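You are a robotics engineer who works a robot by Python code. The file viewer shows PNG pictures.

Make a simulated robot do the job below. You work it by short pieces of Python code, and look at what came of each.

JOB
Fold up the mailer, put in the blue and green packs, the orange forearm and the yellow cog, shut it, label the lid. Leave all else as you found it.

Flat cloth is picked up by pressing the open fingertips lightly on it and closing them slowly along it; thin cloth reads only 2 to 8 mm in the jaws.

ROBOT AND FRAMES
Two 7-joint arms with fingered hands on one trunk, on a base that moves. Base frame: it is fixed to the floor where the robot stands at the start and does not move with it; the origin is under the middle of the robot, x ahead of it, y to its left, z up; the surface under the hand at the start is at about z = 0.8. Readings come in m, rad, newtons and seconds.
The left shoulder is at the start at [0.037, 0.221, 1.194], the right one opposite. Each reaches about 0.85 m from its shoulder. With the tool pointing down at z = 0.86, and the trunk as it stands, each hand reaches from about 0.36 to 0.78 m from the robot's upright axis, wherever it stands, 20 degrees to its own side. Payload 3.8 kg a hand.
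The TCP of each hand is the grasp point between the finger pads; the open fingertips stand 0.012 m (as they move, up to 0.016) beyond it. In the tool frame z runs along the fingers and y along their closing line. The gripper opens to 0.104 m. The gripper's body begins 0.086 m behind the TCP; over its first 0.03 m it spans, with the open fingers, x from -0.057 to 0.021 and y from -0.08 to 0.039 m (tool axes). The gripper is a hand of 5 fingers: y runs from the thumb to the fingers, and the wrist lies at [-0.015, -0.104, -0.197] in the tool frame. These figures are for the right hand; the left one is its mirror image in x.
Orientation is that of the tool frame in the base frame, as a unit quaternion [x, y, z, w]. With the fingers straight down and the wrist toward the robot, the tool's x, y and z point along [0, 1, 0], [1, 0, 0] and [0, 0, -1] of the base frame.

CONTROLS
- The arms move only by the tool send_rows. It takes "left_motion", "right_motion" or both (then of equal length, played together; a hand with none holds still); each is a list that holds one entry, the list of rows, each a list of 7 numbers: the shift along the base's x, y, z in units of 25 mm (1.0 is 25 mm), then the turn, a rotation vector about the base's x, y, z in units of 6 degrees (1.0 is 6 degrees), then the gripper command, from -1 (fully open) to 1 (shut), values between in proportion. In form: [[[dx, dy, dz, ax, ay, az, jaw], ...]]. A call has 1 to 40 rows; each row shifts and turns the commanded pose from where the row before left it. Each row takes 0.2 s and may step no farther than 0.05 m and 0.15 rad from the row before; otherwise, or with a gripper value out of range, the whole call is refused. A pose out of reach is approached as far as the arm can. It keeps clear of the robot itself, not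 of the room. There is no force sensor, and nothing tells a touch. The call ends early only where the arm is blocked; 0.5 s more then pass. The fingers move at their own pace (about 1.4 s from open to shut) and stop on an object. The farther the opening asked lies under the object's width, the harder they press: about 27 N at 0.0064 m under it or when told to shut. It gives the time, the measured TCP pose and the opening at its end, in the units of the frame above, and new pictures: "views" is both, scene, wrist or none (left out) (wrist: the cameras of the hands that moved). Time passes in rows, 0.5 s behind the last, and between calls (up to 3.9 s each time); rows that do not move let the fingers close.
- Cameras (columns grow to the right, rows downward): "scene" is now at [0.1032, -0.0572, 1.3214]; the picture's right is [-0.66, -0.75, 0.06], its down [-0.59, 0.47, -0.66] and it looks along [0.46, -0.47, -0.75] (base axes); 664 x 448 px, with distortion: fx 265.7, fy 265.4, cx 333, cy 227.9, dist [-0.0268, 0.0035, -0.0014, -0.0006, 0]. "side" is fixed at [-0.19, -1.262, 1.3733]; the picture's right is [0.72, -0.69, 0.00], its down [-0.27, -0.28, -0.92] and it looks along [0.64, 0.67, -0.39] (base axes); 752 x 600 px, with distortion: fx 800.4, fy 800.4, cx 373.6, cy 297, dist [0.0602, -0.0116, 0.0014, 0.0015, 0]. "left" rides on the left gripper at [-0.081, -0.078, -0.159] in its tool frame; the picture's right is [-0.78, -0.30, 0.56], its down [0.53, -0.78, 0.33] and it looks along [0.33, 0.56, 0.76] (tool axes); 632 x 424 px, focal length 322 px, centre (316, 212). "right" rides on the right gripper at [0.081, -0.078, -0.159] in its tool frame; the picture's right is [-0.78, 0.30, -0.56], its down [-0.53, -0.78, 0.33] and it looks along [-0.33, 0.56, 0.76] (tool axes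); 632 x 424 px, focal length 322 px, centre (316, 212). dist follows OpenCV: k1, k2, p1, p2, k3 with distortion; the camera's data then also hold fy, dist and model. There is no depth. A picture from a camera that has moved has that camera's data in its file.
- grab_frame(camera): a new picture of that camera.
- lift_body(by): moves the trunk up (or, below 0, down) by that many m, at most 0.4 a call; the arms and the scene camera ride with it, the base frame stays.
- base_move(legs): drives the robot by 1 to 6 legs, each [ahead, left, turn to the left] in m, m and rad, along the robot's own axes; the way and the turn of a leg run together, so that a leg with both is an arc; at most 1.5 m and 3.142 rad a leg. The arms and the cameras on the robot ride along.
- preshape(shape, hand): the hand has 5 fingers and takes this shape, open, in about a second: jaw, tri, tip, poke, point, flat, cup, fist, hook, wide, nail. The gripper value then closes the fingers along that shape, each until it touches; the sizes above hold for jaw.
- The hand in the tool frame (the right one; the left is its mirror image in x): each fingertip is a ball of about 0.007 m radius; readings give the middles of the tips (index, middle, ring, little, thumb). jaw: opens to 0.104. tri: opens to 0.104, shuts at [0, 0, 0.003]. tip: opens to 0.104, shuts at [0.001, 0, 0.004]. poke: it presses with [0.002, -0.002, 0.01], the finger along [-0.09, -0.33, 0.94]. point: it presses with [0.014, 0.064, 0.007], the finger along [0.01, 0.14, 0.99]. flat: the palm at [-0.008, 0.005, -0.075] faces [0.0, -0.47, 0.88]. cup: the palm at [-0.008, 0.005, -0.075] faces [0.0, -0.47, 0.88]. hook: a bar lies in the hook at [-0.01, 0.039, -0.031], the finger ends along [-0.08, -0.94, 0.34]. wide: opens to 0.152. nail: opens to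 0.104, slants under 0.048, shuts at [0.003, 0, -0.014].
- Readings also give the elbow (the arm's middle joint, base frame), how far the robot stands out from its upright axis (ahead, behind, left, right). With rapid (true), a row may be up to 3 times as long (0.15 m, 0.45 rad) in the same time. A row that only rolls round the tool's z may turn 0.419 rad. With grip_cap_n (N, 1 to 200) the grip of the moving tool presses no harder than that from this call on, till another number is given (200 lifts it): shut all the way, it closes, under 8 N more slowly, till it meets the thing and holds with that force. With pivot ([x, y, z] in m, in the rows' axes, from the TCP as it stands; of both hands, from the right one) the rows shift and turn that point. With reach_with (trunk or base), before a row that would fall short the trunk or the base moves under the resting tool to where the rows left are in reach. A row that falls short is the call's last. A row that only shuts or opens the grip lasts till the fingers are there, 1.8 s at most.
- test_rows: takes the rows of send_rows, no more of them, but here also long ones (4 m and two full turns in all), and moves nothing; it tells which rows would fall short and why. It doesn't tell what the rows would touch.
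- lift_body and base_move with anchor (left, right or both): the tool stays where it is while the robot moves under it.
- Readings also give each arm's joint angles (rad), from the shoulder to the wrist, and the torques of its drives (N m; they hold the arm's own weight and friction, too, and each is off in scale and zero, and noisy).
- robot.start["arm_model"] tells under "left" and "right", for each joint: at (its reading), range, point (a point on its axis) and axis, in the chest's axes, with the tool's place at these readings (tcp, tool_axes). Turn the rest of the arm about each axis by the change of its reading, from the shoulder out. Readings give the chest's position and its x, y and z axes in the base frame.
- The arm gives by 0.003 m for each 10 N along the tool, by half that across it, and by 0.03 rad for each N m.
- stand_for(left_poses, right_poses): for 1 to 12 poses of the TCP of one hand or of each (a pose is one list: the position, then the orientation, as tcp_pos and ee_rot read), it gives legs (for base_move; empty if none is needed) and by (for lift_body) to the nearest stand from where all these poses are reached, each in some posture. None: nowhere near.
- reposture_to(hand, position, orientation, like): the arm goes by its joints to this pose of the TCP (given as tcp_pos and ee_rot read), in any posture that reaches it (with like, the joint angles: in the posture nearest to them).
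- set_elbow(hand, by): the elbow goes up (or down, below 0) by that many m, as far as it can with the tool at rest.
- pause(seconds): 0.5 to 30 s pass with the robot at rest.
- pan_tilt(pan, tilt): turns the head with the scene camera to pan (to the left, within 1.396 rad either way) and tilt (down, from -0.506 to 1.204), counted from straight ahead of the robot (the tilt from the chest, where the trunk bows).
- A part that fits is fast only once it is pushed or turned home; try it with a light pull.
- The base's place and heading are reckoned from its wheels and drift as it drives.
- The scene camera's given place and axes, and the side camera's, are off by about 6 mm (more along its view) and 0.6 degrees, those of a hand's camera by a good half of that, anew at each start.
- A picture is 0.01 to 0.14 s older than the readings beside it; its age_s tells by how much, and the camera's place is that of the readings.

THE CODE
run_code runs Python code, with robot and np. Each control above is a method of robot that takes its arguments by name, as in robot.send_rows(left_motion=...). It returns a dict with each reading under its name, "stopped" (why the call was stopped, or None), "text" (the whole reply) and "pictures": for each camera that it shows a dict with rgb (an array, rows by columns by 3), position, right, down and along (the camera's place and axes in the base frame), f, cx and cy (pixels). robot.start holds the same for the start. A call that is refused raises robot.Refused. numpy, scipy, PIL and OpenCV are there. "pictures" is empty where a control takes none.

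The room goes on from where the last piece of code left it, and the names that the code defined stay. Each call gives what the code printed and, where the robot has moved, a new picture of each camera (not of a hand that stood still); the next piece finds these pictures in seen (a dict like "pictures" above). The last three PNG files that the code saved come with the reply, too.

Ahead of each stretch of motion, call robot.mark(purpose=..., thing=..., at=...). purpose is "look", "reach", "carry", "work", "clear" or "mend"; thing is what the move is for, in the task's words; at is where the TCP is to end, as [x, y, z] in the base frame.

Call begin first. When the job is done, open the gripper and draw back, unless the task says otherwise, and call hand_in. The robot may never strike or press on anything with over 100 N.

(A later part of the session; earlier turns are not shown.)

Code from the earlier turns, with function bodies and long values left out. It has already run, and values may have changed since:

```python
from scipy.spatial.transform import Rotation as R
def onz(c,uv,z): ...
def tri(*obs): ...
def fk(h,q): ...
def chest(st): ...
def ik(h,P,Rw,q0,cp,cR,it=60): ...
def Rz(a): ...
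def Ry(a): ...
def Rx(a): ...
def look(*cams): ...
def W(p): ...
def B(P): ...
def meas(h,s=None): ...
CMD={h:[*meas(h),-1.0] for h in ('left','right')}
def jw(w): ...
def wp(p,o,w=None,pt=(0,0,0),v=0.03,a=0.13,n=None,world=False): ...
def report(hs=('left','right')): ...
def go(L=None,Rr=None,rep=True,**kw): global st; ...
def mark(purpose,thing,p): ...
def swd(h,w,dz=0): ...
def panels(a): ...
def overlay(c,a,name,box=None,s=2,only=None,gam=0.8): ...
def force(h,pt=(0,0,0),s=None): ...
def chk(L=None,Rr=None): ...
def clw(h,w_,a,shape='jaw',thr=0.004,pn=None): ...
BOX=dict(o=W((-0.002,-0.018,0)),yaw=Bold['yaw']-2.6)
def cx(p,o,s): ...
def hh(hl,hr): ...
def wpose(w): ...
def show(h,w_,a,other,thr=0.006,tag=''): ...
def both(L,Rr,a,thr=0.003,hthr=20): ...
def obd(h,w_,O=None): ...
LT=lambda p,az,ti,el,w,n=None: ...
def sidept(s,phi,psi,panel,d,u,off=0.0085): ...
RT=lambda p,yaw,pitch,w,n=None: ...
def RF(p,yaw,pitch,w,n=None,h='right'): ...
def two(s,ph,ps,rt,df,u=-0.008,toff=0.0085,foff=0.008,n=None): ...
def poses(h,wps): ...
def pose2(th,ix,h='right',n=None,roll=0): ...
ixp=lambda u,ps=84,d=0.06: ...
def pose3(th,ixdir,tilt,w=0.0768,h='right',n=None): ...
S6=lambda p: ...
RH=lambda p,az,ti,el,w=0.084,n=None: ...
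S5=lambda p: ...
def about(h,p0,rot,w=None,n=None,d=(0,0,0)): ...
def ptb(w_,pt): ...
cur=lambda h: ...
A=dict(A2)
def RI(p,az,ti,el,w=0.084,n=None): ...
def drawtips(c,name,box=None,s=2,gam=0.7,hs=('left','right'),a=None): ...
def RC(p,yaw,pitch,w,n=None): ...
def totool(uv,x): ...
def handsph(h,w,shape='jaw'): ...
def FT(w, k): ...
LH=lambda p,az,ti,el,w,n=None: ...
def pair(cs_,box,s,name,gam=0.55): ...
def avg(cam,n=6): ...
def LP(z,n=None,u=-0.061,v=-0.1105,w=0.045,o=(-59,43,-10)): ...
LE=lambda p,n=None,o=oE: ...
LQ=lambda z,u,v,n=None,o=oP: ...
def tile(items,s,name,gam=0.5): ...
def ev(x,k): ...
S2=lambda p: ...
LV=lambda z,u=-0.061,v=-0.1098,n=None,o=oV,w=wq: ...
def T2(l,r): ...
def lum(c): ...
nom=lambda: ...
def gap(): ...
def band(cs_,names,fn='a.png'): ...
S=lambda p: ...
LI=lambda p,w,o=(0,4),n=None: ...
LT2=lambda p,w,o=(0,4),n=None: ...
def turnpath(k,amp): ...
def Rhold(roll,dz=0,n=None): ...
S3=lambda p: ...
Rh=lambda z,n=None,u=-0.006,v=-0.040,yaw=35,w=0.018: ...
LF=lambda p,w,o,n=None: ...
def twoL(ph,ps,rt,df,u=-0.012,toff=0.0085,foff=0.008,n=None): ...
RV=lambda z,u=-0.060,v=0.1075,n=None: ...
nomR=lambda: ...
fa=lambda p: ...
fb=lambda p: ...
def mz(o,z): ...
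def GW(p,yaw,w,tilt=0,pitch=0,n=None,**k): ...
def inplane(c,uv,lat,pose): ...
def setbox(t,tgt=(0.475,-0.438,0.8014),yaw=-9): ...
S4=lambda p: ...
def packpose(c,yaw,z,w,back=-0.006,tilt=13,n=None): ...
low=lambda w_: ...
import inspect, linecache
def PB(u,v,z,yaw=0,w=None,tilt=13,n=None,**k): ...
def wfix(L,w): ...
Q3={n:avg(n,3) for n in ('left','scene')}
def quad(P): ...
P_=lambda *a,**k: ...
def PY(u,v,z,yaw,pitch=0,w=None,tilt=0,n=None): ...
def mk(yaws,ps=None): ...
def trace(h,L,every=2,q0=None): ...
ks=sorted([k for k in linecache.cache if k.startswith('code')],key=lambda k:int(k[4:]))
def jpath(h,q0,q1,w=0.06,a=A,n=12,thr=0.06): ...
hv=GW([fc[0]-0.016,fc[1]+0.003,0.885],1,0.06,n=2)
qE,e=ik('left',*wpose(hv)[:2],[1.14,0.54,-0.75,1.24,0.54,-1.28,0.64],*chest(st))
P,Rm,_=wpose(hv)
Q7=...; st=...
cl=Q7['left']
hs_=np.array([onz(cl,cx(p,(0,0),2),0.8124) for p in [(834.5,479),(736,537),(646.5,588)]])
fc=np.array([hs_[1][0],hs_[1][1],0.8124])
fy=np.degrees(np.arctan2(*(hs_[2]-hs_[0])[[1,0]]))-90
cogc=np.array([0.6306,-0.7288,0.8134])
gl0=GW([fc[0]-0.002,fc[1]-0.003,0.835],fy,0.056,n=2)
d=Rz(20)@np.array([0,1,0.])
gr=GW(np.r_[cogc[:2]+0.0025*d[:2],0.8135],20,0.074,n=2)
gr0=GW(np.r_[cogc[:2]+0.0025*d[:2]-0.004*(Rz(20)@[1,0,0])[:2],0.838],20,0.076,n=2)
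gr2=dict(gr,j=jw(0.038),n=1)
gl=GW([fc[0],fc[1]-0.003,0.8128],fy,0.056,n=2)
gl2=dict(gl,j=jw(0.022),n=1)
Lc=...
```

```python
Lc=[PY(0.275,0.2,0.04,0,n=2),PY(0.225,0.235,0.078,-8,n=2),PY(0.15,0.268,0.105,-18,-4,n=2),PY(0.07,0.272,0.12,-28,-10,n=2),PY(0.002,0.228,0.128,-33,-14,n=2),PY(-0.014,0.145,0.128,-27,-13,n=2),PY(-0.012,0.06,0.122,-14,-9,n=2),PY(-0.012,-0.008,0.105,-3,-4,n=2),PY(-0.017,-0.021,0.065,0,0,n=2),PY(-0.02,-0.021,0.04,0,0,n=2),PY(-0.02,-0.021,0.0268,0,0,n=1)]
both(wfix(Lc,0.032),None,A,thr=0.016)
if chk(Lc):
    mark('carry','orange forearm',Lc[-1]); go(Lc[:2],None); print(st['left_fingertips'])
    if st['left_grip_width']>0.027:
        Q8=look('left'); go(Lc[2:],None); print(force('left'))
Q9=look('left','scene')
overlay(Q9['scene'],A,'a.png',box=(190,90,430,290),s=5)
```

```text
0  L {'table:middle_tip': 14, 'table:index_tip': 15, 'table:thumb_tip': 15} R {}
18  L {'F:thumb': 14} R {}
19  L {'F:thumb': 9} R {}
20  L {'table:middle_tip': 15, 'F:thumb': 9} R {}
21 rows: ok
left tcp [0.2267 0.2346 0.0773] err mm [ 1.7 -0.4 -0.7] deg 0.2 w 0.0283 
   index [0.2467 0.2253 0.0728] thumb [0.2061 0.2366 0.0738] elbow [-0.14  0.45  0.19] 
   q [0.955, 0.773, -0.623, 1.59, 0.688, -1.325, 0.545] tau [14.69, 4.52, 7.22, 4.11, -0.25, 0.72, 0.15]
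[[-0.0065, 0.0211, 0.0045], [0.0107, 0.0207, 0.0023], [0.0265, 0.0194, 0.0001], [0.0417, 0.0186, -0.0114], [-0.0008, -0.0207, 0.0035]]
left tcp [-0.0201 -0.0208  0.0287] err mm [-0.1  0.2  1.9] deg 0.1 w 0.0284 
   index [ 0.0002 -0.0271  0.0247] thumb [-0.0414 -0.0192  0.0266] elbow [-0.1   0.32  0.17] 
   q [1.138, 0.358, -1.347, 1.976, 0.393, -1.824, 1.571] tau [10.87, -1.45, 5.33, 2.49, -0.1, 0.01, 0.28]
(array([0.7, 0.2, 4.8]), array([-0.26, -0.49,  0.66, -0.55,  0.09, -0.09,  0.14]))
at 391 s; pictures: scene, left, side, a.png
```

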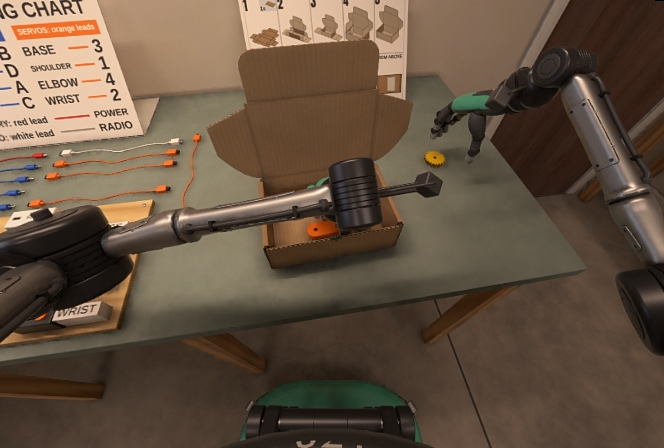

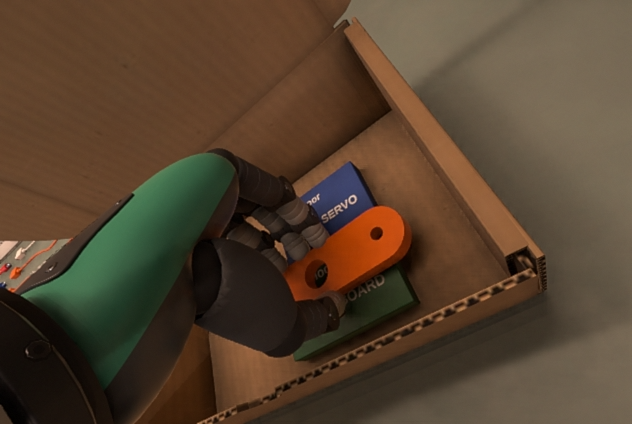

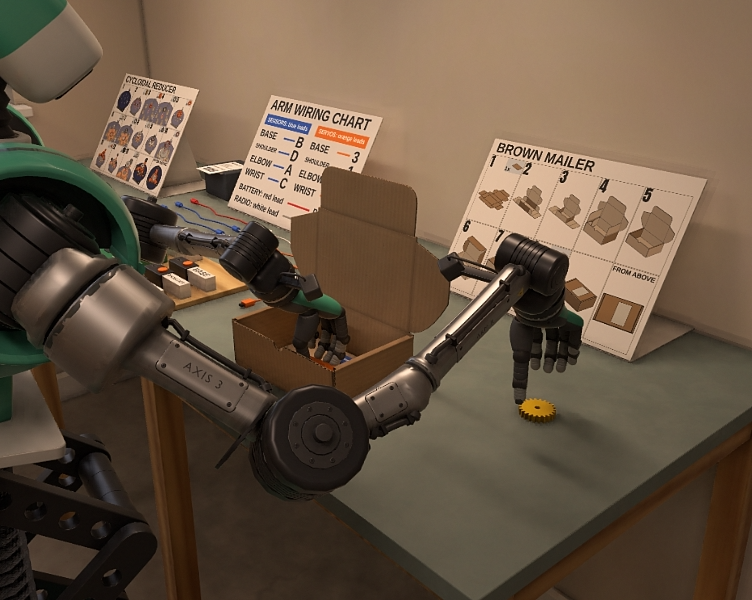

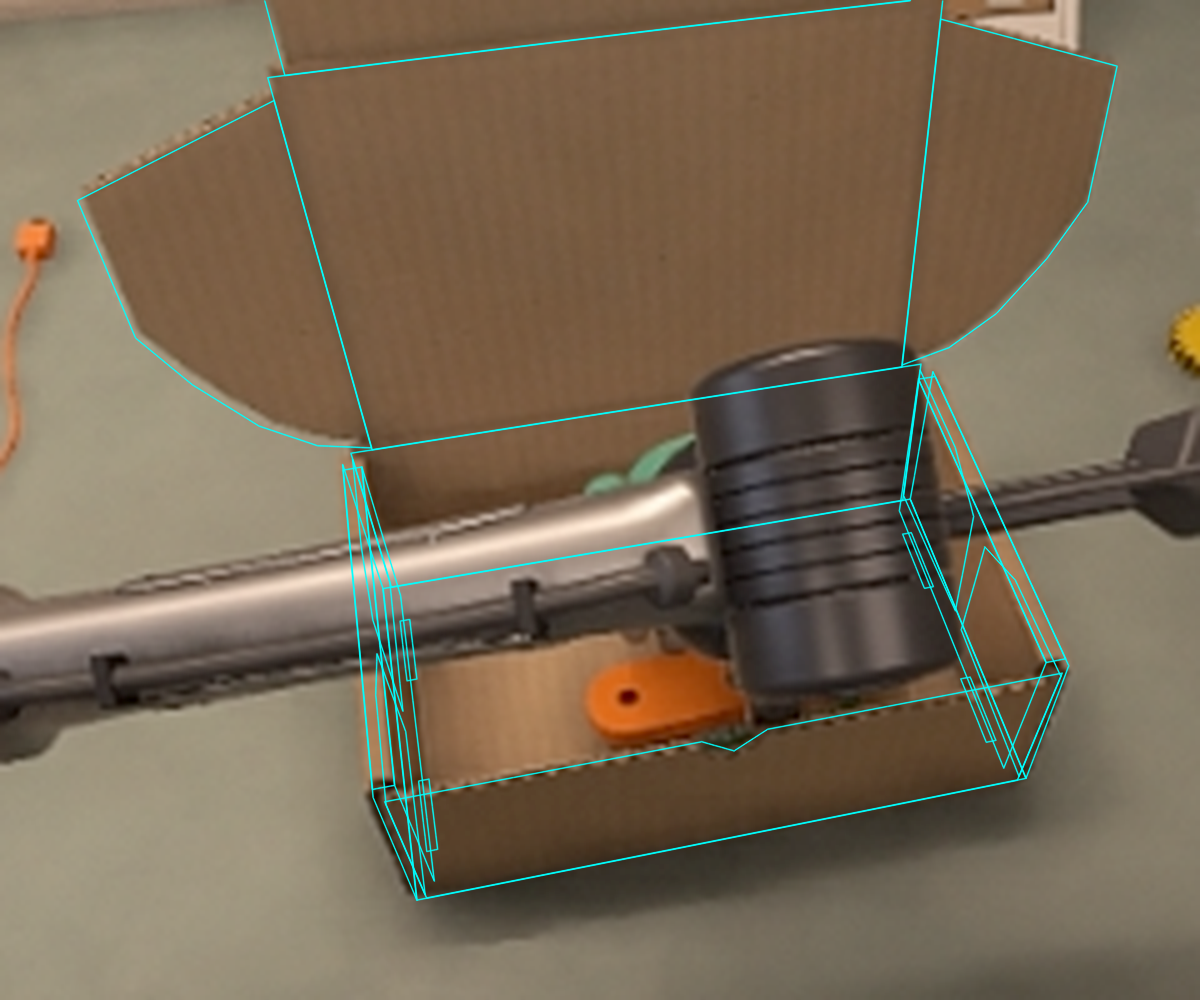

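```python
def FP(h,a,aa,dd,eps,lam,w=None,n=None,off=0.0,back=0.0):
    """pinch on a lid flap: aa from the hinge, dd from the crease; eps: hand tipped toward the lid's far end; lam: lead about the finger row"""
    s,nm=(1,'L') if h=='left' else (-1,'R'); T=panels(a)['Tfl'+nm]
    ea,ed,no=T[:3,0],s*T[:3,1],-T[:3,2]
    y=no; z=-np.cos(np.radians(eps))*ed-np.sin(np.radians(eps))*ea; x=np.cross(y,z)
    M=np.column_stack([x,y,z])@Rx(-lam)
    p=(T@np.array([0.149+aa,s*(0.105+dd),0.001,1]))[:3]+off*no-back*M[:,2]
    return wp(p,Rz(BOX['yaw'])@M,w,pt=(0,-0.0005,0.003),n=n)
def AA(**k): a=dict(A); a.update(k); return a
def theta(a): return 180-a['B']-a['lid']
def seq(h,eps=45,eps1=50,aa=0.092,dd=0.04,th1=50):
    out=[]
    for ph,lam in ((0,25),(20,18),(45,5),(70,-10),(93,-20)):
        a=AA(flL=ph,flR=ph); out.append((a,FP(h,a,aa,dd,eps,lam,0.003)))
    for t in (0.33,0.66,1):
        a=AA(flL=93,flR=93,lid=A['lid']+t*(theta(A)-th1)); out.append((a,FP(h,a,aa,dd,eps+(eps1-eps)*t,-20,0.003)))
    return out
cp_,cR_=chest(st)
for dz,dx in ((0,0),(0.12,0),(0.06,-0.08)):
  print('== dz,dx',dz,dx)
  for h in ('left','right'):
    q=np.array(st[h+'_joint angles'])
    for a,w_ in seq(h):
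        P,Rm,_=wpose(w_); q,e=ik(h,P,Rm,q,cp_+[dx,0,dz],cR_,it=200); pts=cp_+[dx,0,dz]+fk(h,q)[2]@cR_.T
        print(h,B(P).round(3),q.round(2),round(e,3),'wrist',pts[5].round(2),'elbow',pts[3].round(2),round(np.linalg.norm(pts[5]-pts[1]),2))
for (a,wl),(_,wr) in zip(seq('left'),seq('right')): print(hh(wpose(wl),wpose(wr)),{k[0]+':'+k[1]:v for k,v in clw('right',wr,a,thr=0.012).items()})
```

```text
1.07] elbow [0.27 0.11 1.07] 0.27
left [0.071 0.144 0.171] [ 0.97  1.13 -0.97  2.47  0.26 -1.45  2.21] 0.002 wrist [ 0.38 -0.24  1.09] elbow [0.31 0.08 1.04] 0.26
left [0.057 0.135 0.172] [ 1.03  0.87 -0.97  2.43  0.3  -1.89  2.35] 0.0 wrist [ 0.37 -0.29  1.11] elbow [0.35 0.02 1.01] 0.27
left [0.047 0.12  0.173] [ 1.56  0.82 -1.43  2.34  0.72 -1.97  2.94] 0.0 wrist [ 0.38 -0.33  1.13] elbow [ 0.39 -0.    1.1 ] 0.3
left [0.044 0.104 0.173] [ 1.34  0.79 -1.19  2.27  0.68 -1.97  2.96] 0.045 wrist [ 0.4  -0.33  1.13] elbow [ 0.39 -0.01  1.05] 0.32
left [0.021 0.104 0.161] [ 0.94  0.77 -1.12  2.45  0.06 -1.97  2.96] 0.048 wrist [ 0.34 -0.32  1.06] elbow [ 0.34 -0.    0.98] 0.27
left [0.001 0.104 0.144] [ 0.33  0.28 -0.93  2.35 -0.95 -1.93  2.49] 0.0 wrist [ 0.29 -0.38  1.02] elbow [ 0.22 -0.11  0.85] 0.29
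left [-0.014  0.104  0.121] [ 0.26  0.4  -1.06  2.27 -1.17 -1.81  2.78] 0.0 wrist [ 0.26 -0.38  0.95] elbow [ 0.2  -0.07  0.85] 0.32
right [ 0.085 -0.147  0.17 ] [ 0.5   0.45 -0.14  2.    0.83 -1.08  0.68] 0.0 wrist [ 0.41 -0.7   1.07] elbow [ 0.14 -0.73  0.89] 0.39
right [ 0.071 -0.144  0.171] [ 0.47  0.4  -0.2   2.16  0.45 -1.25  1.04] 0.0 wrist [ 0.38 -0.65  1.09] elbow [ 0.14 -0.71  0.88] 0.34
right [ 0.057 -0.135  0.172] [ 0.53  0.29 -0.31  2.23  0.15 -1.57  1.33] 0.0 wrist [ 0.38 -0.59  1.11] elbow [ 0.16 -0.68  0.88] 0.33
right [ 0.047 -0.12   0.173] [ 0.59  0.16 -0.38  2.22 -0.05 -1.82  1.56] 0.0 wrist [ 0.38 -0.55  1.13] elbow [ 0.18 -0.65  0.88] 0.33
right [ 0.044 -0.104  0.173] [ 0.61  0.02 -0.47  2.16 -0.3  -1.97  1.79] 0.0 wrist [ 0.39 -0.51  1.13] elbow [ 0.2  -0.6   0.88] 0.34
right [ 0.021 -0.104  0.161] [ 0.37  0.14 -0.52  2.35 -0.39 -1.7   1.93] 0.0 wrist [ 0.33 -0.51  1.08] elbow [ 0.13 -0.62  0.85] 0.29
right [ 0.001 -0.104  0.144] [ 0.11  0.28 -0.56  2.43 -0.56 -1.34  2.16] 0.0 wrist [ 0.29 -0.51  1.02] elbow [ 0.05 -0.65  0.84] 0.27
right [-0.014 -0.104  0.121] [-0.1   0.37 -0.57  2.37 -0.89 -0.98  2.52] 0.0 wrist [ 0.26 -0.51  0.95] elbow [-0.02 -0.66  0.86] 0.29
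== dz,dx 0.12 0
left [0.085 0.147 0.17 ] [ 0.72  1.24 -1.13  2.25 -0.21 -0.83  2.37] 0.0 wrist [ 0.4  -0.19  1.07] elbow [0.27 0.1  1.16] 0.32
left [0.071 0.144 0.171] [ 0.73  1.09 -1.13  2.32 -0.13 -1.27  2.37] 0.0 wrist [ 0.38 -0.24  1.09] elbow [0.28 0.07 1.12] 0.3
left [0.057 0.135 0.172] [ 0.75  0.88 -1.09  2.31 -0.03 -1.66  2.45] 0.0 wrist [ 0.37 -0.29  1.11] elbow [0.31 0.03 1.09] 0.31
left [0.047 0.12  0.173] [ 0.74  0.69 -1.03  2.25  0.03 -1.9   2.61] 0.0 wrist [ 0.38 -0.33  1.13] elbow [ 0.32 -0.02  1.06] 0.32
left [0.044 0.104 0.173] [ 0.31  0.08 -0.62  2.12 -0.62 -1.93  2.27] 0.0 wrist [ 0.38 -0.38  1.13] elbow [ 0.21 -0.15  0.96] 0.35
left [0.021 0.104 0.161] [ 0.17  0.2  -0.75  2.18 -0.81 -1.76  2.5 ] 0.0 wrist [ 0.33 -0.38  1.08] elbow [ 0.17 -0.12  0.96] 0.34
left [0.001 0.104 0.144] [ 0.08  0.29 -0.87  2.11 -1.05 -1.62  2.78] 0.0 wrist [ 0.29 -0.38  1.02] elbow [ 0.15 -0.09  0.96] 0.36
left [-0.014  0.104  0.121] [-0.21  0.16 -0.72  1.97 -1.46 -1.31  2.96] 0.027 wrist [ 0.26 -0.37  0.95] elbow [ 0.06 -0.1   0.97] 0.39
right [ 0.085 -0.147  0.17 ] [ 0.31  0.4  -0.16  1.85  0.86 -0.82  0.44] 0.0 wrist [ 0.41 -0.7   1.07] elbow [ 0.09 -0.7   0.99] 0.42
right [ 0.071 -0.144  0.171] [ 0.21  0.25 -0.15  2.03  0.36 -0.95  0.82] 0.0 wrist [ 0.38 -0.65  1.09] elbow [ 0.08 -0.66  0.97] 0.38
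right [ 0.057 -0.135  0.172] [ 0.19  0.05 -0.2   2.12 -0.05 -1.2   1.09] 0.0 wrist [ 0.38 -0.59  1.11] elbow [ 0.08 -0.6   0.96] 0.36
right [ 0.047 -0.12   0.173] [ 0.19 -0.12 -0.24  2.13 -0.31 -1.39  1.31] 0.0 wrist [ 0.38 -0.55  1.13] elbow [ 0.09 -0.55  0.96] 0.35
right [ 0.044 -0.104  0.173] [ 0.17 -0.28 -0.31  2.09 -0.6  -1.46  1.58] 0.0 wrist [ 0.39 -0.51  1.13] elbow [ 0.1  -0.5   0.97] 0.36
right [ 0.021 -0.104  0.161] [-0.08 -0.18 -0.36  2.2  -0.62 -1.12  1.75] 0.0 wrist [ 0.33 -0.51  1.08] elbow [ 0.02 -0.51  0.97] 0.34
right [ 0.001 -0.104  0.144] [-0.28 -0.11 -0.34  2.18 -0.76 -0.71  2.01] 0.0 wrist [ 0.29 -0.51  1.02] elbow [-0.04 -0.52  0.98] 0.34
right [-0.014 -0.104  0.121] [-0.44 -0.36 -0.17  2.04 -1.3  -0.11  2.47] 0.0 wrist [ 0.26 -0.51  0.95] elbow [-0.06 -0.45  1.01] 0.38
== dz,dx 0.06 -0.08
left [0.085 0.147 0.17 ] [ 0.87  1.14 -0.98  2.08  0.18 -0.77  2.04] 0.0 wrist [ 0.4  -0.19  1.07] elbow [0.22 0.08 1.09] 0.37
left [0.071 0.144 0.171] [ 0.88  1.01 -0.97  2.16  0.14 -1.21  2.15] 0.0 wrist [ 0.38 -0.24  1.09] elbow [0.23 0.06 1.07] 0.35
left [0.057 0.135 0.172] [ 0.92  0.82 -0.96  2.14  0.18 -1.61  2.27] 0.0 wrist [ 0.37 -0.29  1.11] elbow [0.26 0.01 1.04] 0.35
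left [0.047 0.12  0.173] [ 0.94  0.64 -0.91  2.06  0.2  -1.86  2.46] 0.0 wrist [ 0.38 -0.33  1.13] elbow [ 0.27 -0.04  1.03] 0.37
left [0.044 0.104 0.173] [ 1.26  0.6  -1.23  1.94  0.46 -1.97  2.96] 0.002 wrist [ 0.38 -0.38  1.13] elbow [ 0.32 -0.06  1.08] 0.4
left [0.021 0.104 0.161] [ 0.99  0.59 -1.18  2.07  0.01 -1.97  2.96] 0.005 wrist [ 0.33 -0.37  1.08] elbow [ 0.28 -0.05  1.03] 0.37
left [0.001 0.104 0.144] [ 0.75  0.54 -1.17  2.08 -0.45 -1.92  2.96] 0.0 wrist [ 0.29 -0.38  1.02] elbow [ 0.24 -0.06  0.98] 0.37
left [-0.014  0.104  0.121] [ 0.34  0.4  -0.96  1.98 -1.02 -1.63  2.96] 0.0 wrist [ 0.26 -0.38  0.95] elbow [ 0.14 -0.07  0.92] 0.39
right [ 0.085 -0.147  0.17 ] [ 0.64  0.32 -0.22  1.61  0.83 -0.91  0.48] 0.0 wrist [ 0.41 -0.7   1.07] elbow [ 0.1  -0.7   0.96] 0.47
right [ 0.071 -0.144  0.171] [ 0.57  0.25 -0.24  1.8   0.38 -1.04  0.89] 0.0 wrist [ 0.38 -0.65  1.09] elbow [ 0.09 -0.67  0.94] 0.43
right [ 0.057 -0.135  0.172] [ 0.56  0.11 -0.28  1.88  0.03 -1.31  1.2 ] 0.0 wrist [ 0.38 -0.59  1.11] elbow [ 0.1  -0.63  0.93] 0.41
right [ 0.047 -0.12   0.173] [ 0.58 -0.03 -0.3   1.87 -0.19 -1.52  1.45] 0.0 wrist [ 0.38 -0.55  1.13] elbow [ 0.11 -0.59  0.94] 0.42
right [ 0.044 -0.104  0.173] [ 0.59 -0.16 -0.35  1.82 -0.43 -1.63  1.72] 0.0 wrist [ 0.39 -0.51  1.13] elbow [ 0.12 -0.56  0.94] 0.43
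right [ 0.021 -0.104  0.161] [ 0.35 -0.07 -0.4   2.01 -0.48 -1.37  1.85] 0.0 wrist [ 0.33 -0.51  1.08] elbow [ 0.06 -0.57  0.91] 0.38
right [ 0.001 -0.104  0.144] [ 0.14  0.02 -0.43  2.07 -0.61 -1.03  2.06] 0.0 wrist [ 0.29 -0.51  1.02] elbow [-0.01 -0.58  0.9 ] 0.37
right [-0.014 -0.104  0.121] [-0.04  0.01 -0.4   2.   -0.95 -0.64  2.42] 0.0 wrist [ 0.26 -0.51  0.95] elbow [-0.06 -0.57  0.9 ] 0.39
(270, 'thumb_tip', 'thumb_tip') {'flR:index': 6, 'flR:index_tip': 1, 'flR:ring_tip': -1, 'flR:middle_tip': 1, 'flR:ring': 5, 'flR:middle': 6, 'flR:little_tip': 10, 'flR:thumb': 9, 'flR:thumb_tip': 0}
(222, 'cam', 'cam') {'flR:index': 7, 'flR:index_tip': 1, 'flR:ring_tip': 0, 'flR:middle_tip': 1, 'flR:ring': 7, 'flR:middle': 8, 'flR:little_tip': 10, 'flR:thumb': 8, 'flR:thumb_tip': 0}
(167, 'cam', 'cam') {'flR:index': 9, 'flR:index_tip': 1, 'flR:ring_tip': 1, 'flR:middle_tip': 1, 'flR:ring': 9, 'flR:middle': 9, 'flR:little_tip': 11, 'flR:thumb': 7, 'flR:thumb_tip': 0}
(138, 'wrist', 'wrist') {'flR:index': 10, 'flR:index_tip': 1, 'flR:ring_tip': 1, 'flR:middle_tip': 1, 'flR:ring': 11, 'flR:middle': 10, 'flR:little_tip': 11, 'flR:thumb': 4, 'flR:thumb_tip': 0}
(47, 'wrist', 'wrist') {'flR:index': 11, 'flR:index_tip': 0, 'flR:ring_tip': 1, 'flR:middle_tip': 0, 'flR:ring': 12, 'flR:middle': 10, 'flR:little_tip': 11, 'flR:thumb': 2, 'flR:thumb_tip': 0}
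(47, 'wrist', 'wrist') {'flR:index': 11, 'flR:index_tip': 0, 'flR:ring_tip': 1, 'flR:middle_tip': 0, 'flR:ring': 12, 'flR:middle': 10, 'flR:little_tip': 12, 'flR:thumb': 2, 'flR:thumb_tip': 0}
(47, 'wrist', 'wrist') {'flR:index': 11, 'flR:index_tip': 0, 'flR:ring_tip': 1, 'flR:middle_tip': 0, 'flR:ring': 12, 'flR:middle': 10, 'flR:thumb': 2, 'flR:thumb_tip': 0}
(48, 'wrist', 'wrist') {'eFR:little': 6, 'eFR:little_tip': -1, 'flR:index': 11, 'flR:index_tip': 0, 'flR:ring_tip': 1, 'flR:middle_tip': 0, 'flR:ring': 12, 'flR:middle': 10, 'flR:thumb': 2, 'flR:thumb_tip': 0, 'oR:ring_tip': 9, 'oR:ring': 10, 'oR:little_tip': -4, 'oR:little': 1, 'sR:ring_tip': 9, 'sR:ring': 10, 'sR:little_tip': -5, 'sR:little': 1, 'iR:ring_tip': 9, 'iR:little': 8, 'iR:little_tip': -2}
at 391 s; pictures: none, as the robot has not moved
```

```python
L1=[PY(-0.0195,-0.021,0.0285,0,w=0.036,n=1),PY(-0.0195,-0.021,0.0285,0,w=0.045,n=1),PY(-0.014,-0.02,0.06,0,n=2),PY(-0.011,-0.008,0.105,-3,-3,n=2),PY(-0.012,0.065,0.128,-14,-7,n=2),PY(-0.012,0.15,0.14,-28,-9,n=2),PY(-0.005,0.235,0.15,-42,-7,n=2)]
both(wfix(L1,0.045),None,A,thr=0.016); print([swd('left',x) for x in L1]); chk(L1)
gr=GW(np.r_[cogc[:2]+0.0025*d[:2],0.8128],20,0.074,n=2); gr2=dict(gr,j=jw(0.038),n=1)
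print(B(gr['P']))
Rc=[PY(0.125,-0.29,0.04,18,n=2),PY(0.075,-0.27,0.085,16,n=2),PY(0.02,-0.22,0.118,14,n=2),PY(-0.005,-0.14,0.125,12,n=2),PY(-0.005,-0.05,0.125,10,n=2),PY(0.0,0.04,0.118,8,n=2),PY(0.004,0.068,0.08,6,n=2),PY(0.005,0.069,0.035,6,n=2),PY(0.005,0.069,0.0148,6,n=2)]
for x in Rc: show('right',dict(x,j=jw(0.06)),A,wpose(dict(L1[-1],j=jw(0.045))),thr=0.02)
chk(None,[gr0,gr,gr2]+Rc)
```

```text
0  L {'F:thumb': 6, 'F:thumb_tip': 14} R {}
1  L {'F:thumb': 6, 'F:thumb_tip': 14} R {}
2  L {'F:thumb': 10} R {}
3  L {'F:thumb': 15} R {}
[0.392, 0.392, 0.388, 0.377, 0.33, 0.298, 0.296]
12 rows: ok
[ 0.1315 -0.2881  0.0114]
 [ 0.125 -0.29   0.04 ] 0.527 (401, 'index', 'cam') {}
 [ 0.075 -0.27   0.085] 0.465 (384, 'index', 'cam') {}
 [ 0.02  -0.22   0.118] 0.391 (333, 'cam', 'cam') {}
 [-0.005 -0.14   0.125] 0.346 (249, 'cam', 'cam') {}
 [-0.005 -0.05   0.125] 0.345 (156, 'cam', 'cam') {}
 [-0.     0.04   0.118] 0.374 (69, 'cam', 'cam') {'lid:little': 19}
 [0.004 0.068 0.08 ] 0.393 (65, 'cam', 'cam') {'lid:middle': 15, 'lid:index': 17, 'lid:little': 13, 'lid:ring': 14}
 [0.005 0.069 0.035] 0.403 (85, 'thumb', 'cam') {'B:index': 13, 'B:little': 10, 'B:ring': 9, 'B:middle': 11, 'B:little_tip': 20, 'lid:middle': 14, 'lid:index': 15, 'lid:little': 9, 'lid:ring': 10, 'eBL:index': 20, 'sL:index': 17, 'iL:index': 16}
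 [0.005 0.069 0.015] 0.408 (88, 'index', 'cam') {'table:index': 13, 'table:index_tip': 4, 'table:ring_tip': 7, 'table:middle_tip': 3, 'table:ring': 16, 'table:middle': 12, 'table:thumb': 15, 'table:thumb_tip': 5, 'B:index': 12, 'B:little': 7, 'B:ring_tip': 19, 'B:ring': 8, 'B:middle': 10, 'B:little_tip': 18, 'lid:ring': 18, 'lid:little': 11, 'eBL:index': 19, 'sL:index': 15, 'iL:index': 15}
23 rows: right hand would fall short: row 17, 18, 19, 20, 21, 22, 23 (row 17: the arm would meet the other arm; short by 0.006 m and 0.0 rad; the last pose is in reach with the trunk moved by -0.1 m; with reach_with the robot looks for a place from which the rows are in reach)
right
at 391 s; pictures: scene, side
```

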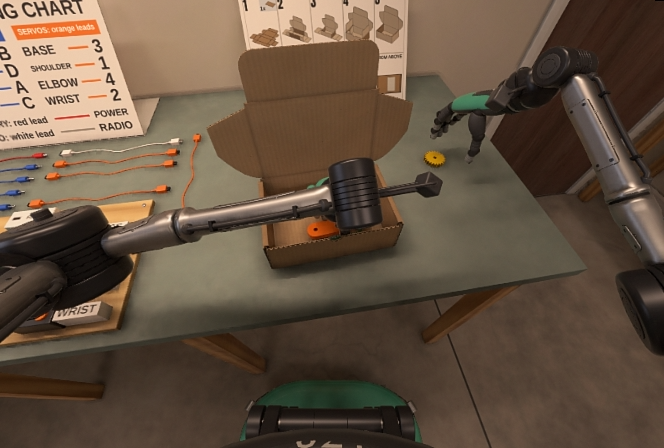

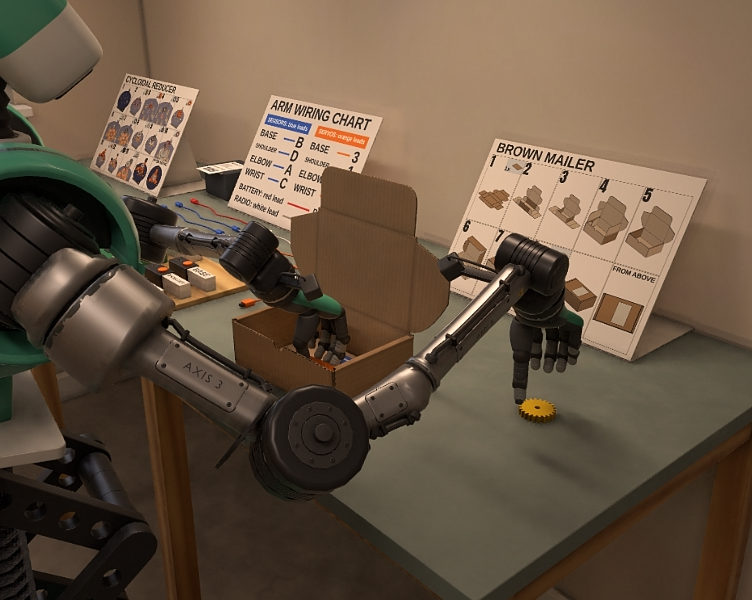

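```python
mark('clear','orange forearm',L1[-1]); go(L1,None)
mark('reach','yellow cog',gr); go(None,[gr0,gr,1,gr2],grip_cap_n=12); print(st['right_fingertips'],force('right'))
Q10={n:avg(n,3) for n in ('scene','right')}
overlay(Q10['scene'],A,'a.png',box=(190,90,470,290),s=4)
drawtips(Q10['right'],'b.png',box=(200,150,440,400),s=4,hs=('right',))
```

```text
left tcp [-0.0064  0.2358  0.1498] err mm [-1.4  0.8 -0.2] deg 0.2 w 0.0456 
   index [0.0105 0.2123 0.1424] thumb [-0.0303  0.2568  0.1505] elbow [-0.24  0.57  0.31] 
   q [0.934, 1.489, -0.651, 2.353, 1.443, -1.206, 0.349] tau [7.53, 6.01, 7.46, 0.09, -0.23, 0.65, 0.24]
right tcp [ 0.134  -0.2883  0.0102] err mm [ 2.5 -0.2 -1.2] deg 0.2 w 0.0427 
   index [ 0.1587 -0.2733  0.0064] thumb [ 0.1072 -0.2973  0.0074] elbow [-0.28 -0.31  0.16] 
   q [0.922, 0.52, -0.45, 1.218, 0.934, -1.19, -0.389] tau [16.12, 3.85, 3.35, 2.34, 0.06, 0.52, 0.04]
[[0.0061, 0.0283, 0.0038], [-0.0109, 0.0293, 0.0033], [-0.0284, 0.024, 0.0005], [-0.042, 0.0263, -0.0123], [0.0002, -0.0282, 0.0029]] (array([-0.4,  0.4,  2.5]), array([ 1.72, -0.31, -1.05, -0.78, -0.05, -0.08,  0.03]))
at 397 s; pictures: scene, right, left, side, a.png, b.png
```

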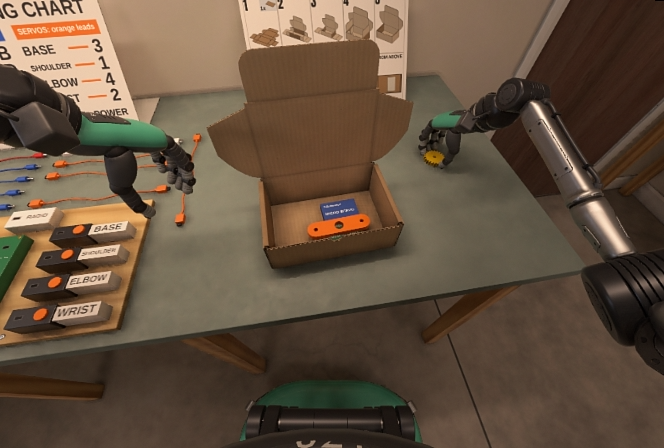

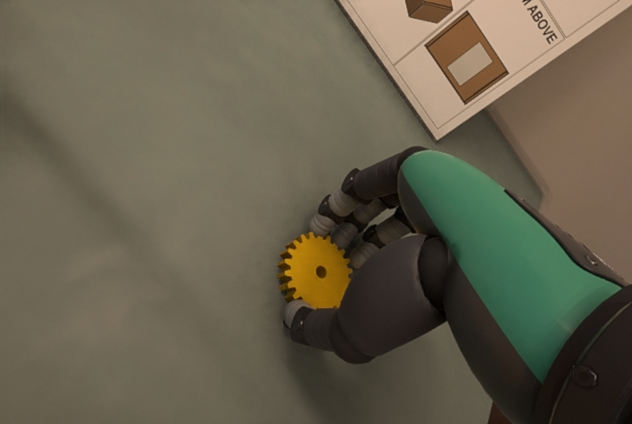

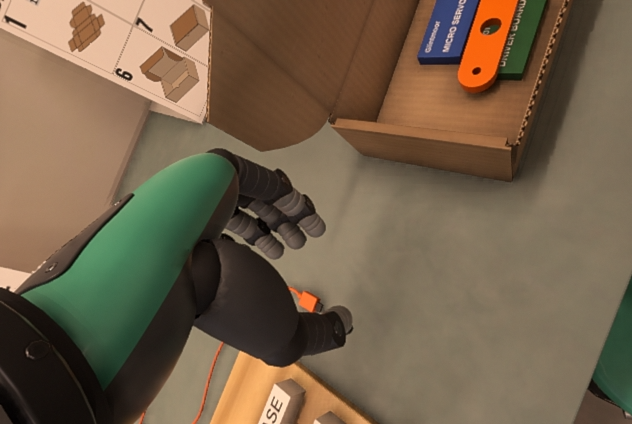

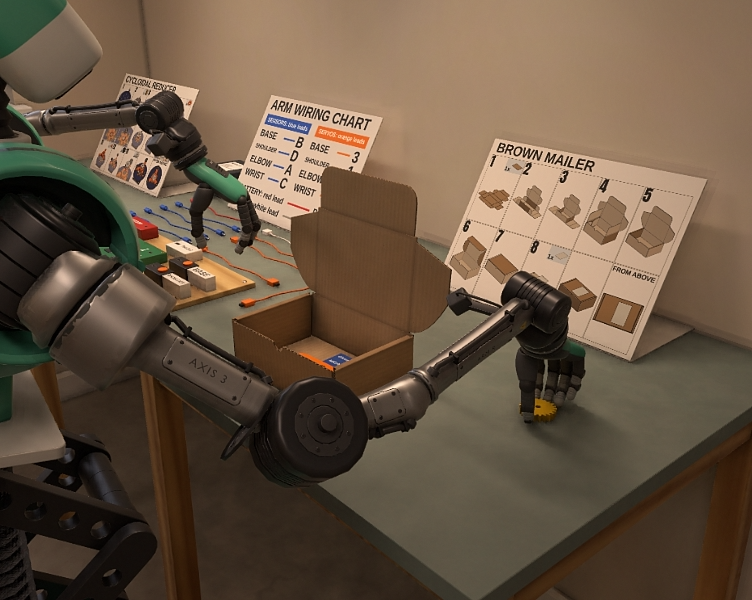

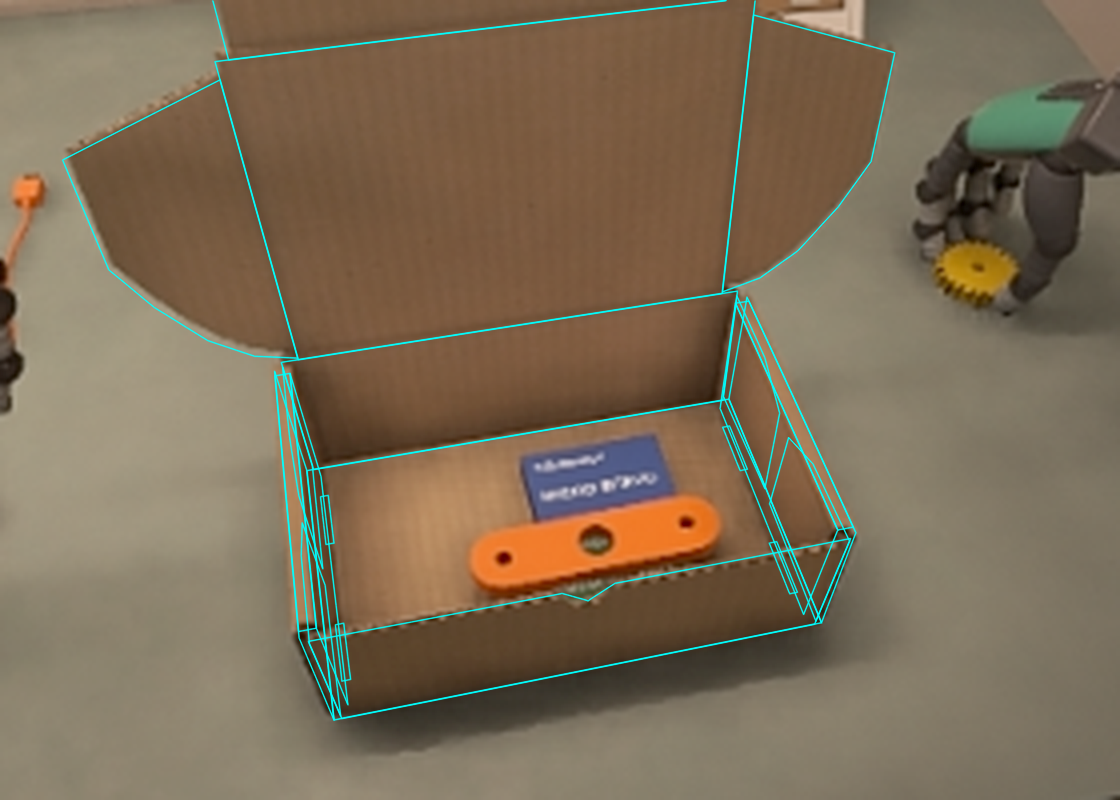

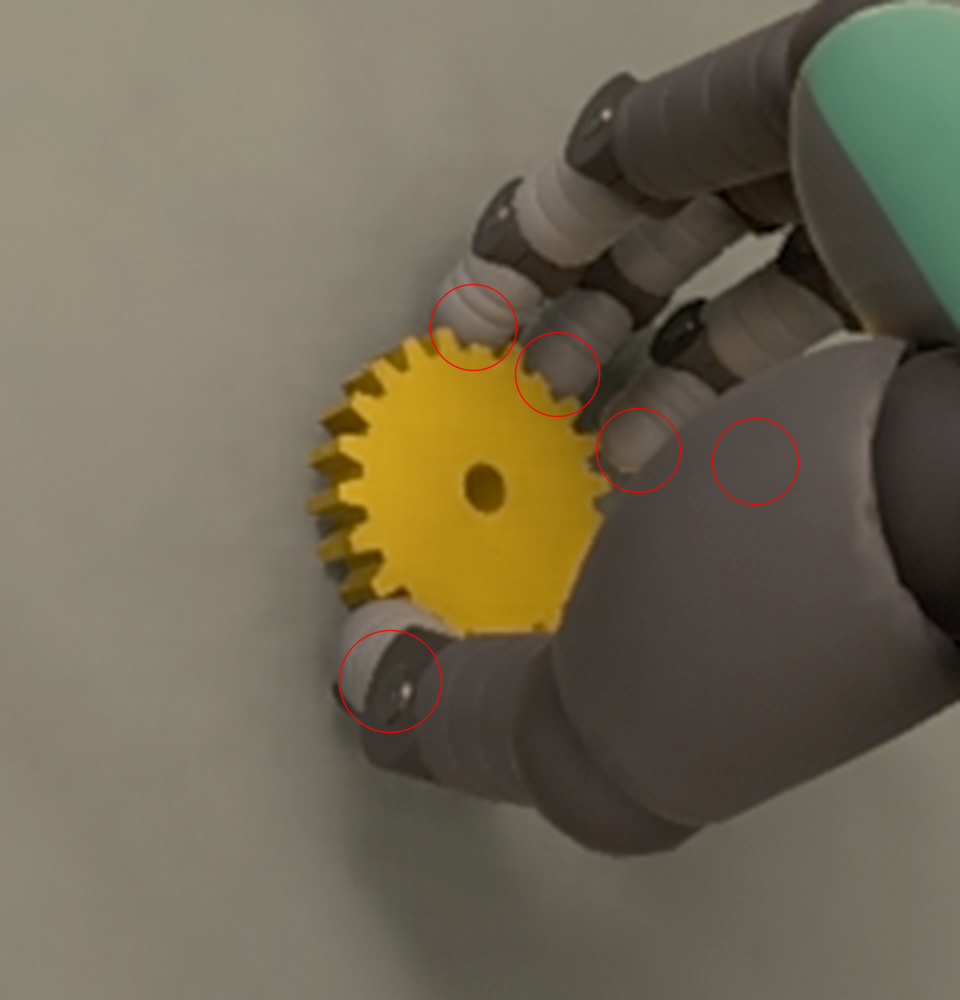

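```python
pc=onz(Q10['right'],cx((484,487),(200,150),4),0.8134); P,Rm=meas('right'); print('cog in tool',(Rm.T@(pc-P)).round(4))
print('forearm',[B(onz(Q10['scene'],cx(p,(190,90),4),0.8014+0.026)).round(4) for p in [(503,558),(596,540),(687,523)]])
Rc=[PY(0.125,-0.29,0.04,18,n=2),PY(0.075,-0.27,0.085,16,n=2),PY(0.02,-0.22,0.118,14,n=2),PY(-0.005,-0.14,0.125,12,n=2),PY(-0.008,-0.05,0.125,9,n=2),PY(-0.006,0.04,0.118,6,n=2),PY(-0.001,0.071,0.08,3,n=2),PY(0.002,0.0735,0.035,2,n=2),PY(0.002,0.0735,0.0145,2,n=2)]
both(None,wfix(Rc,0.044),A,thr=0.013)
if chk(None,Rc):
    mark('carry','yellow cog',Rc[-1]); go(None,Rc[:2])
    Q11=look('right'); print(st['right_fingertips'])
```

```text
cog in tool [-0.0017  0.002  -0.0018]
forearm [array([-0.0208,  0.0273,  0.026 ]), array([-0.0203, -0.0178,  0.026 ]), array([-0.0202, -0.0628,  0.026 ])]
17  L {} R {'table:index': 12, 'table:index_tip': 4, 'table:ring_tip': 7, 'table:middle_tip': 3, 'table:middle': 11, 'table:thumb_tip': 4}
18 rows: ok
right tcp [ 0.0762 -0.2713  0.0846] err mm [ 1.2 -1.3 -0.4] deg 0.1 w 0.0415 
   index [ 0.1017 -0.2577  0.0807] thumb [ 0.049  -0.2796  0.082 ] elbow [-0.32 -0.34  0.16] 
   q [0.815, 0.667, -0.374, 1.639, 0.934, -1.375, -0.124] tau [15.24, 5.0, 4.21, 2.56, 0.21, 0.84, 0.06]
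[[0.0061, 0.0283, 0.0038], [-0.0115, 0.0287, 0.0039], [-0.0284, 0.024, 0.0005], [-0.042, 0.0263, -0.0123], [-0.0005, -0.0284, 0.0026]]
at 399 s; pictures: scene, right, side
```

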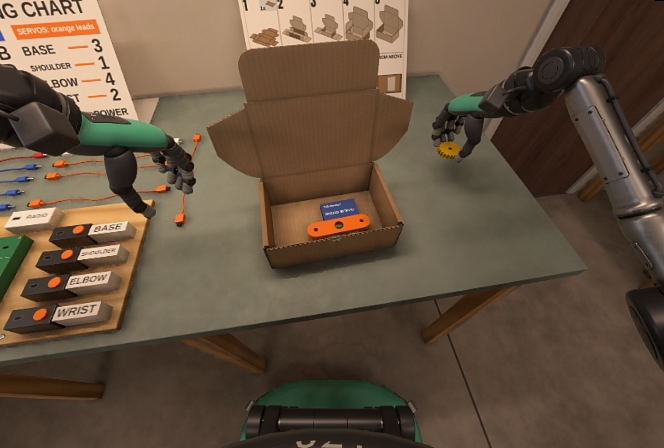

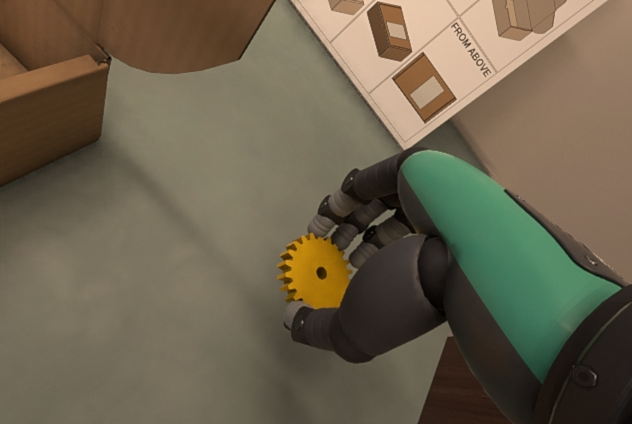

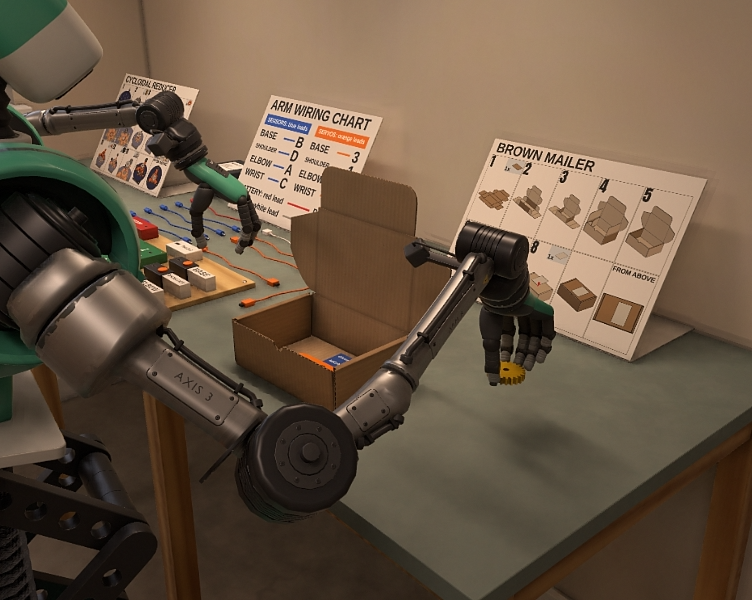

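```python
Rc[-2]=PY(0.002,0.072,0.035,2,n=2); Rc[-1]=PY(0.002,0.072,0.0142,2,n=2)
go(None,Rc[2:]); print(force('right'))
Q12=look('right','scene','left')
```

```text
right tcp [0.0012 0.071  0.0133] err mm [-0.8 -1.  -0.9] deg 0.2 w 0.0413 
   index [0.0282 0.078  0.0093] thumb [-0.0269  0.0694  0.0108] elbow [-0.26 -0.22  0.12] 
   q [0.878, 0.243, -1.141, 1.902, 0.243, -1.573, 0.97] tau [10.76, -2.36, 3.34, 2.23, -0.51, 0.49, 0.09]
(array([-1.1, -1.2,  4.9]), array([ 0.31, -0.71, -0.89, -0.02, -0.15, -0.08,  0.03]))
at 402 s; pictures: scene, right, side
```

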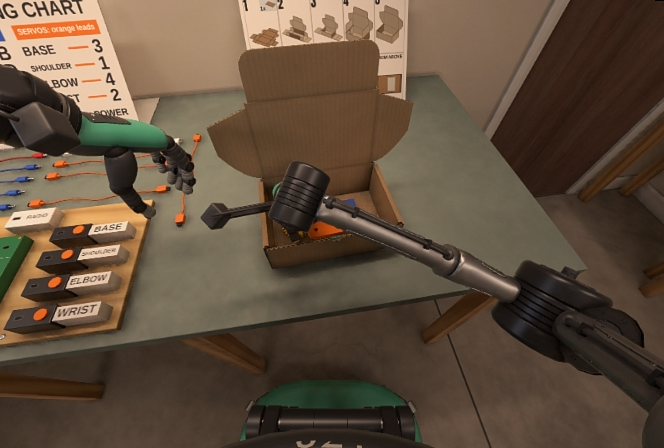

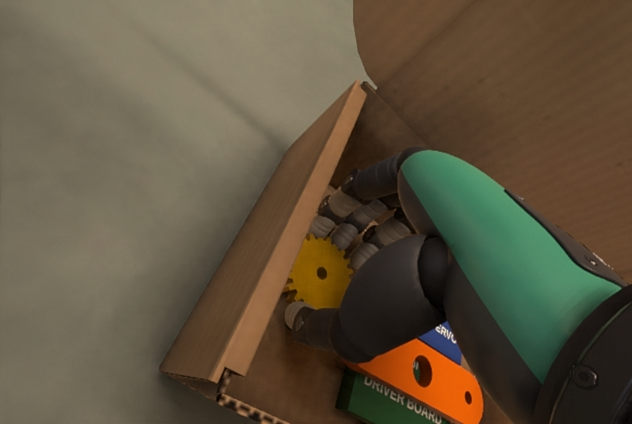

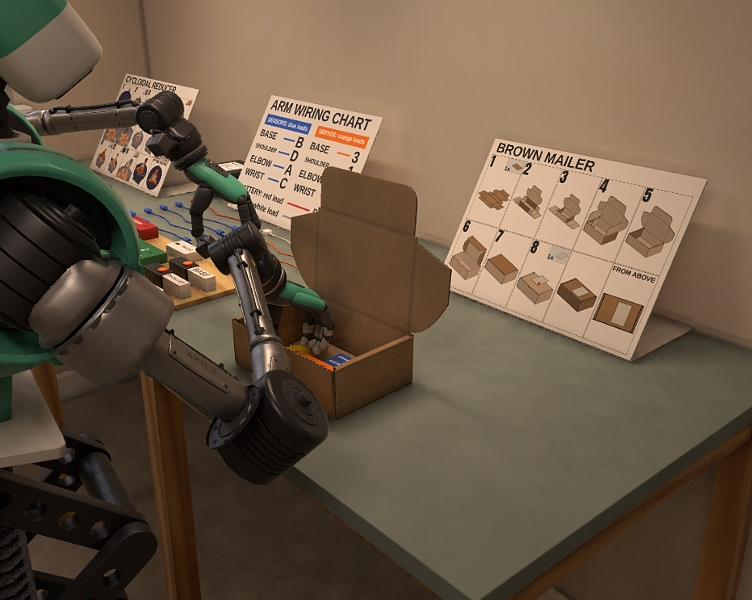

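```python
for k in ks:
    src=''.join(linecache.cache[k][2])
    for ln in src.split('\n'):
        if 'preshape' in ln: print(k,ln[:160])
def TP(h,a,dd,vv,lam,w=None,n=None,off=0.0,back=0.0,yaw=0):
    """pinch on the tuck from its free edge; thumb on the inner face"""
    T=panels(a)['Ttuck']; ed,no=T[:3,0],-T[:3,2]
    y=no; z=-ed; x=np.cross(y,z); M=np.column_stack([x,y,z])@Rx(lam)@Ry(yaw)
    p=(T@np.array([0.293+dd,vv,0.001,1]))[:3]+off*no-back*M[:,2]
    return wp(p,Rz(BOX['yaw'])@M,w,pt=(0,-0.0005,0.003),n=n)
def tuckpt(a,dd,vv,off=0.009): return (panels(a)['Ttuck']@np.array([0.293+dd,vv,0.001-off,1]))[:3]
def lidpt(a,aa,vv,off=0.0085): return (panels(a)['Tlid']@np.array([0.149+aa,vv,0.001-off,1]))[:3]
def AT(th,ps,fl=90,**k): 
    a=AA(flL=fl,flR=fl,tuck=ps,**k); a['lid']=180-a['B']-th; return a
w_=TP('right',AA(tuck=0),0.04,0,25); print(B(w_['P']), (Rz(-BOX['yaw'])@w_['R']).round(2))
for th,ps,dd,aa in ((47,55,0.052,0.115),(47,80,0.048,0.11),(47,105,0.045,0.105),(35,105,0.04,0.105),(24,105,0.03,0.11),(15,97,0.012,0.115)):
    a=AT(th,ps); w_,ang,ww=pose2(tuckpt(a,dd,0.0),lidpt(a,aa,-0.006),'left'); print(th,ps,ang,ww,B(w_['P']).round(3),{k[0]+':'+k[1]:v for k,v in clw('left',w_,a,thr=0.006).items()})
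```

```text
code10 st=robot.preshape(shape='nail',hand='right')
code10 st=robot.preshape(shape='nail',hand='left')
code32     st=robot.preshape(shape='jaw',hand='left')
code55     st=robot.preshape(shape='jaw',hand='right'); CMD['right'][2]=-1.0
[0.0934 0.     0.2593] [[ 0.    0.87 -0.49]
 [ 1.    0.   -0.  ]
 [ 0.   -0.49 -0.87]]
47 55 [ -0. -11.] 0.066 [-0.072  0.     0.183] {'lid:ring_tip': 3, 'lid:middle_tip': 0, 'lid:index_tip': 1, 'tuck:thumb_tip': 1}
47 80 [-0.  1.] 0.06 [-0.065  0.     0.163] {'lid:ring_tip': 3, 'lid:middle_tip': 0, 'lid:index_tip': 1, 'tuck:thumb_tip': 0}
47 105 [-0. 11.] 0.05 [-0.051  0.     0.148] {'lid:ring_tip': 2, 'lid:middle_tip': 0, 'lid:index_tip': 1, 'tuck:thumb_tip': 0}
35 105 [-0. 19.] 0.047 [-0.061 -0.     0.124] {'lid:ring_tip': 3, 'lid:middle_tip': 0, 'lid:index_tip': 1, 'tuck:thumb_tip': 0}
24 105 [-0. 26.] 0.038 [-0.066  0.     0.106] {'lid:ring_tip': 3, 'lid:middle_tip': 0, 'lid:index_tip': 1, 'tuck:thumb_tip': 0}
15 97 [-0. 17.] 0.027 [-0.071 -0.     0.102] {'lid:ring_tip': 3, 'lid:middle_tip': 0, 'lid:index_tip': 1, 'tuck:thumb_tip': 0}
at 402 s; pictures: none, as the robot has not moved
```

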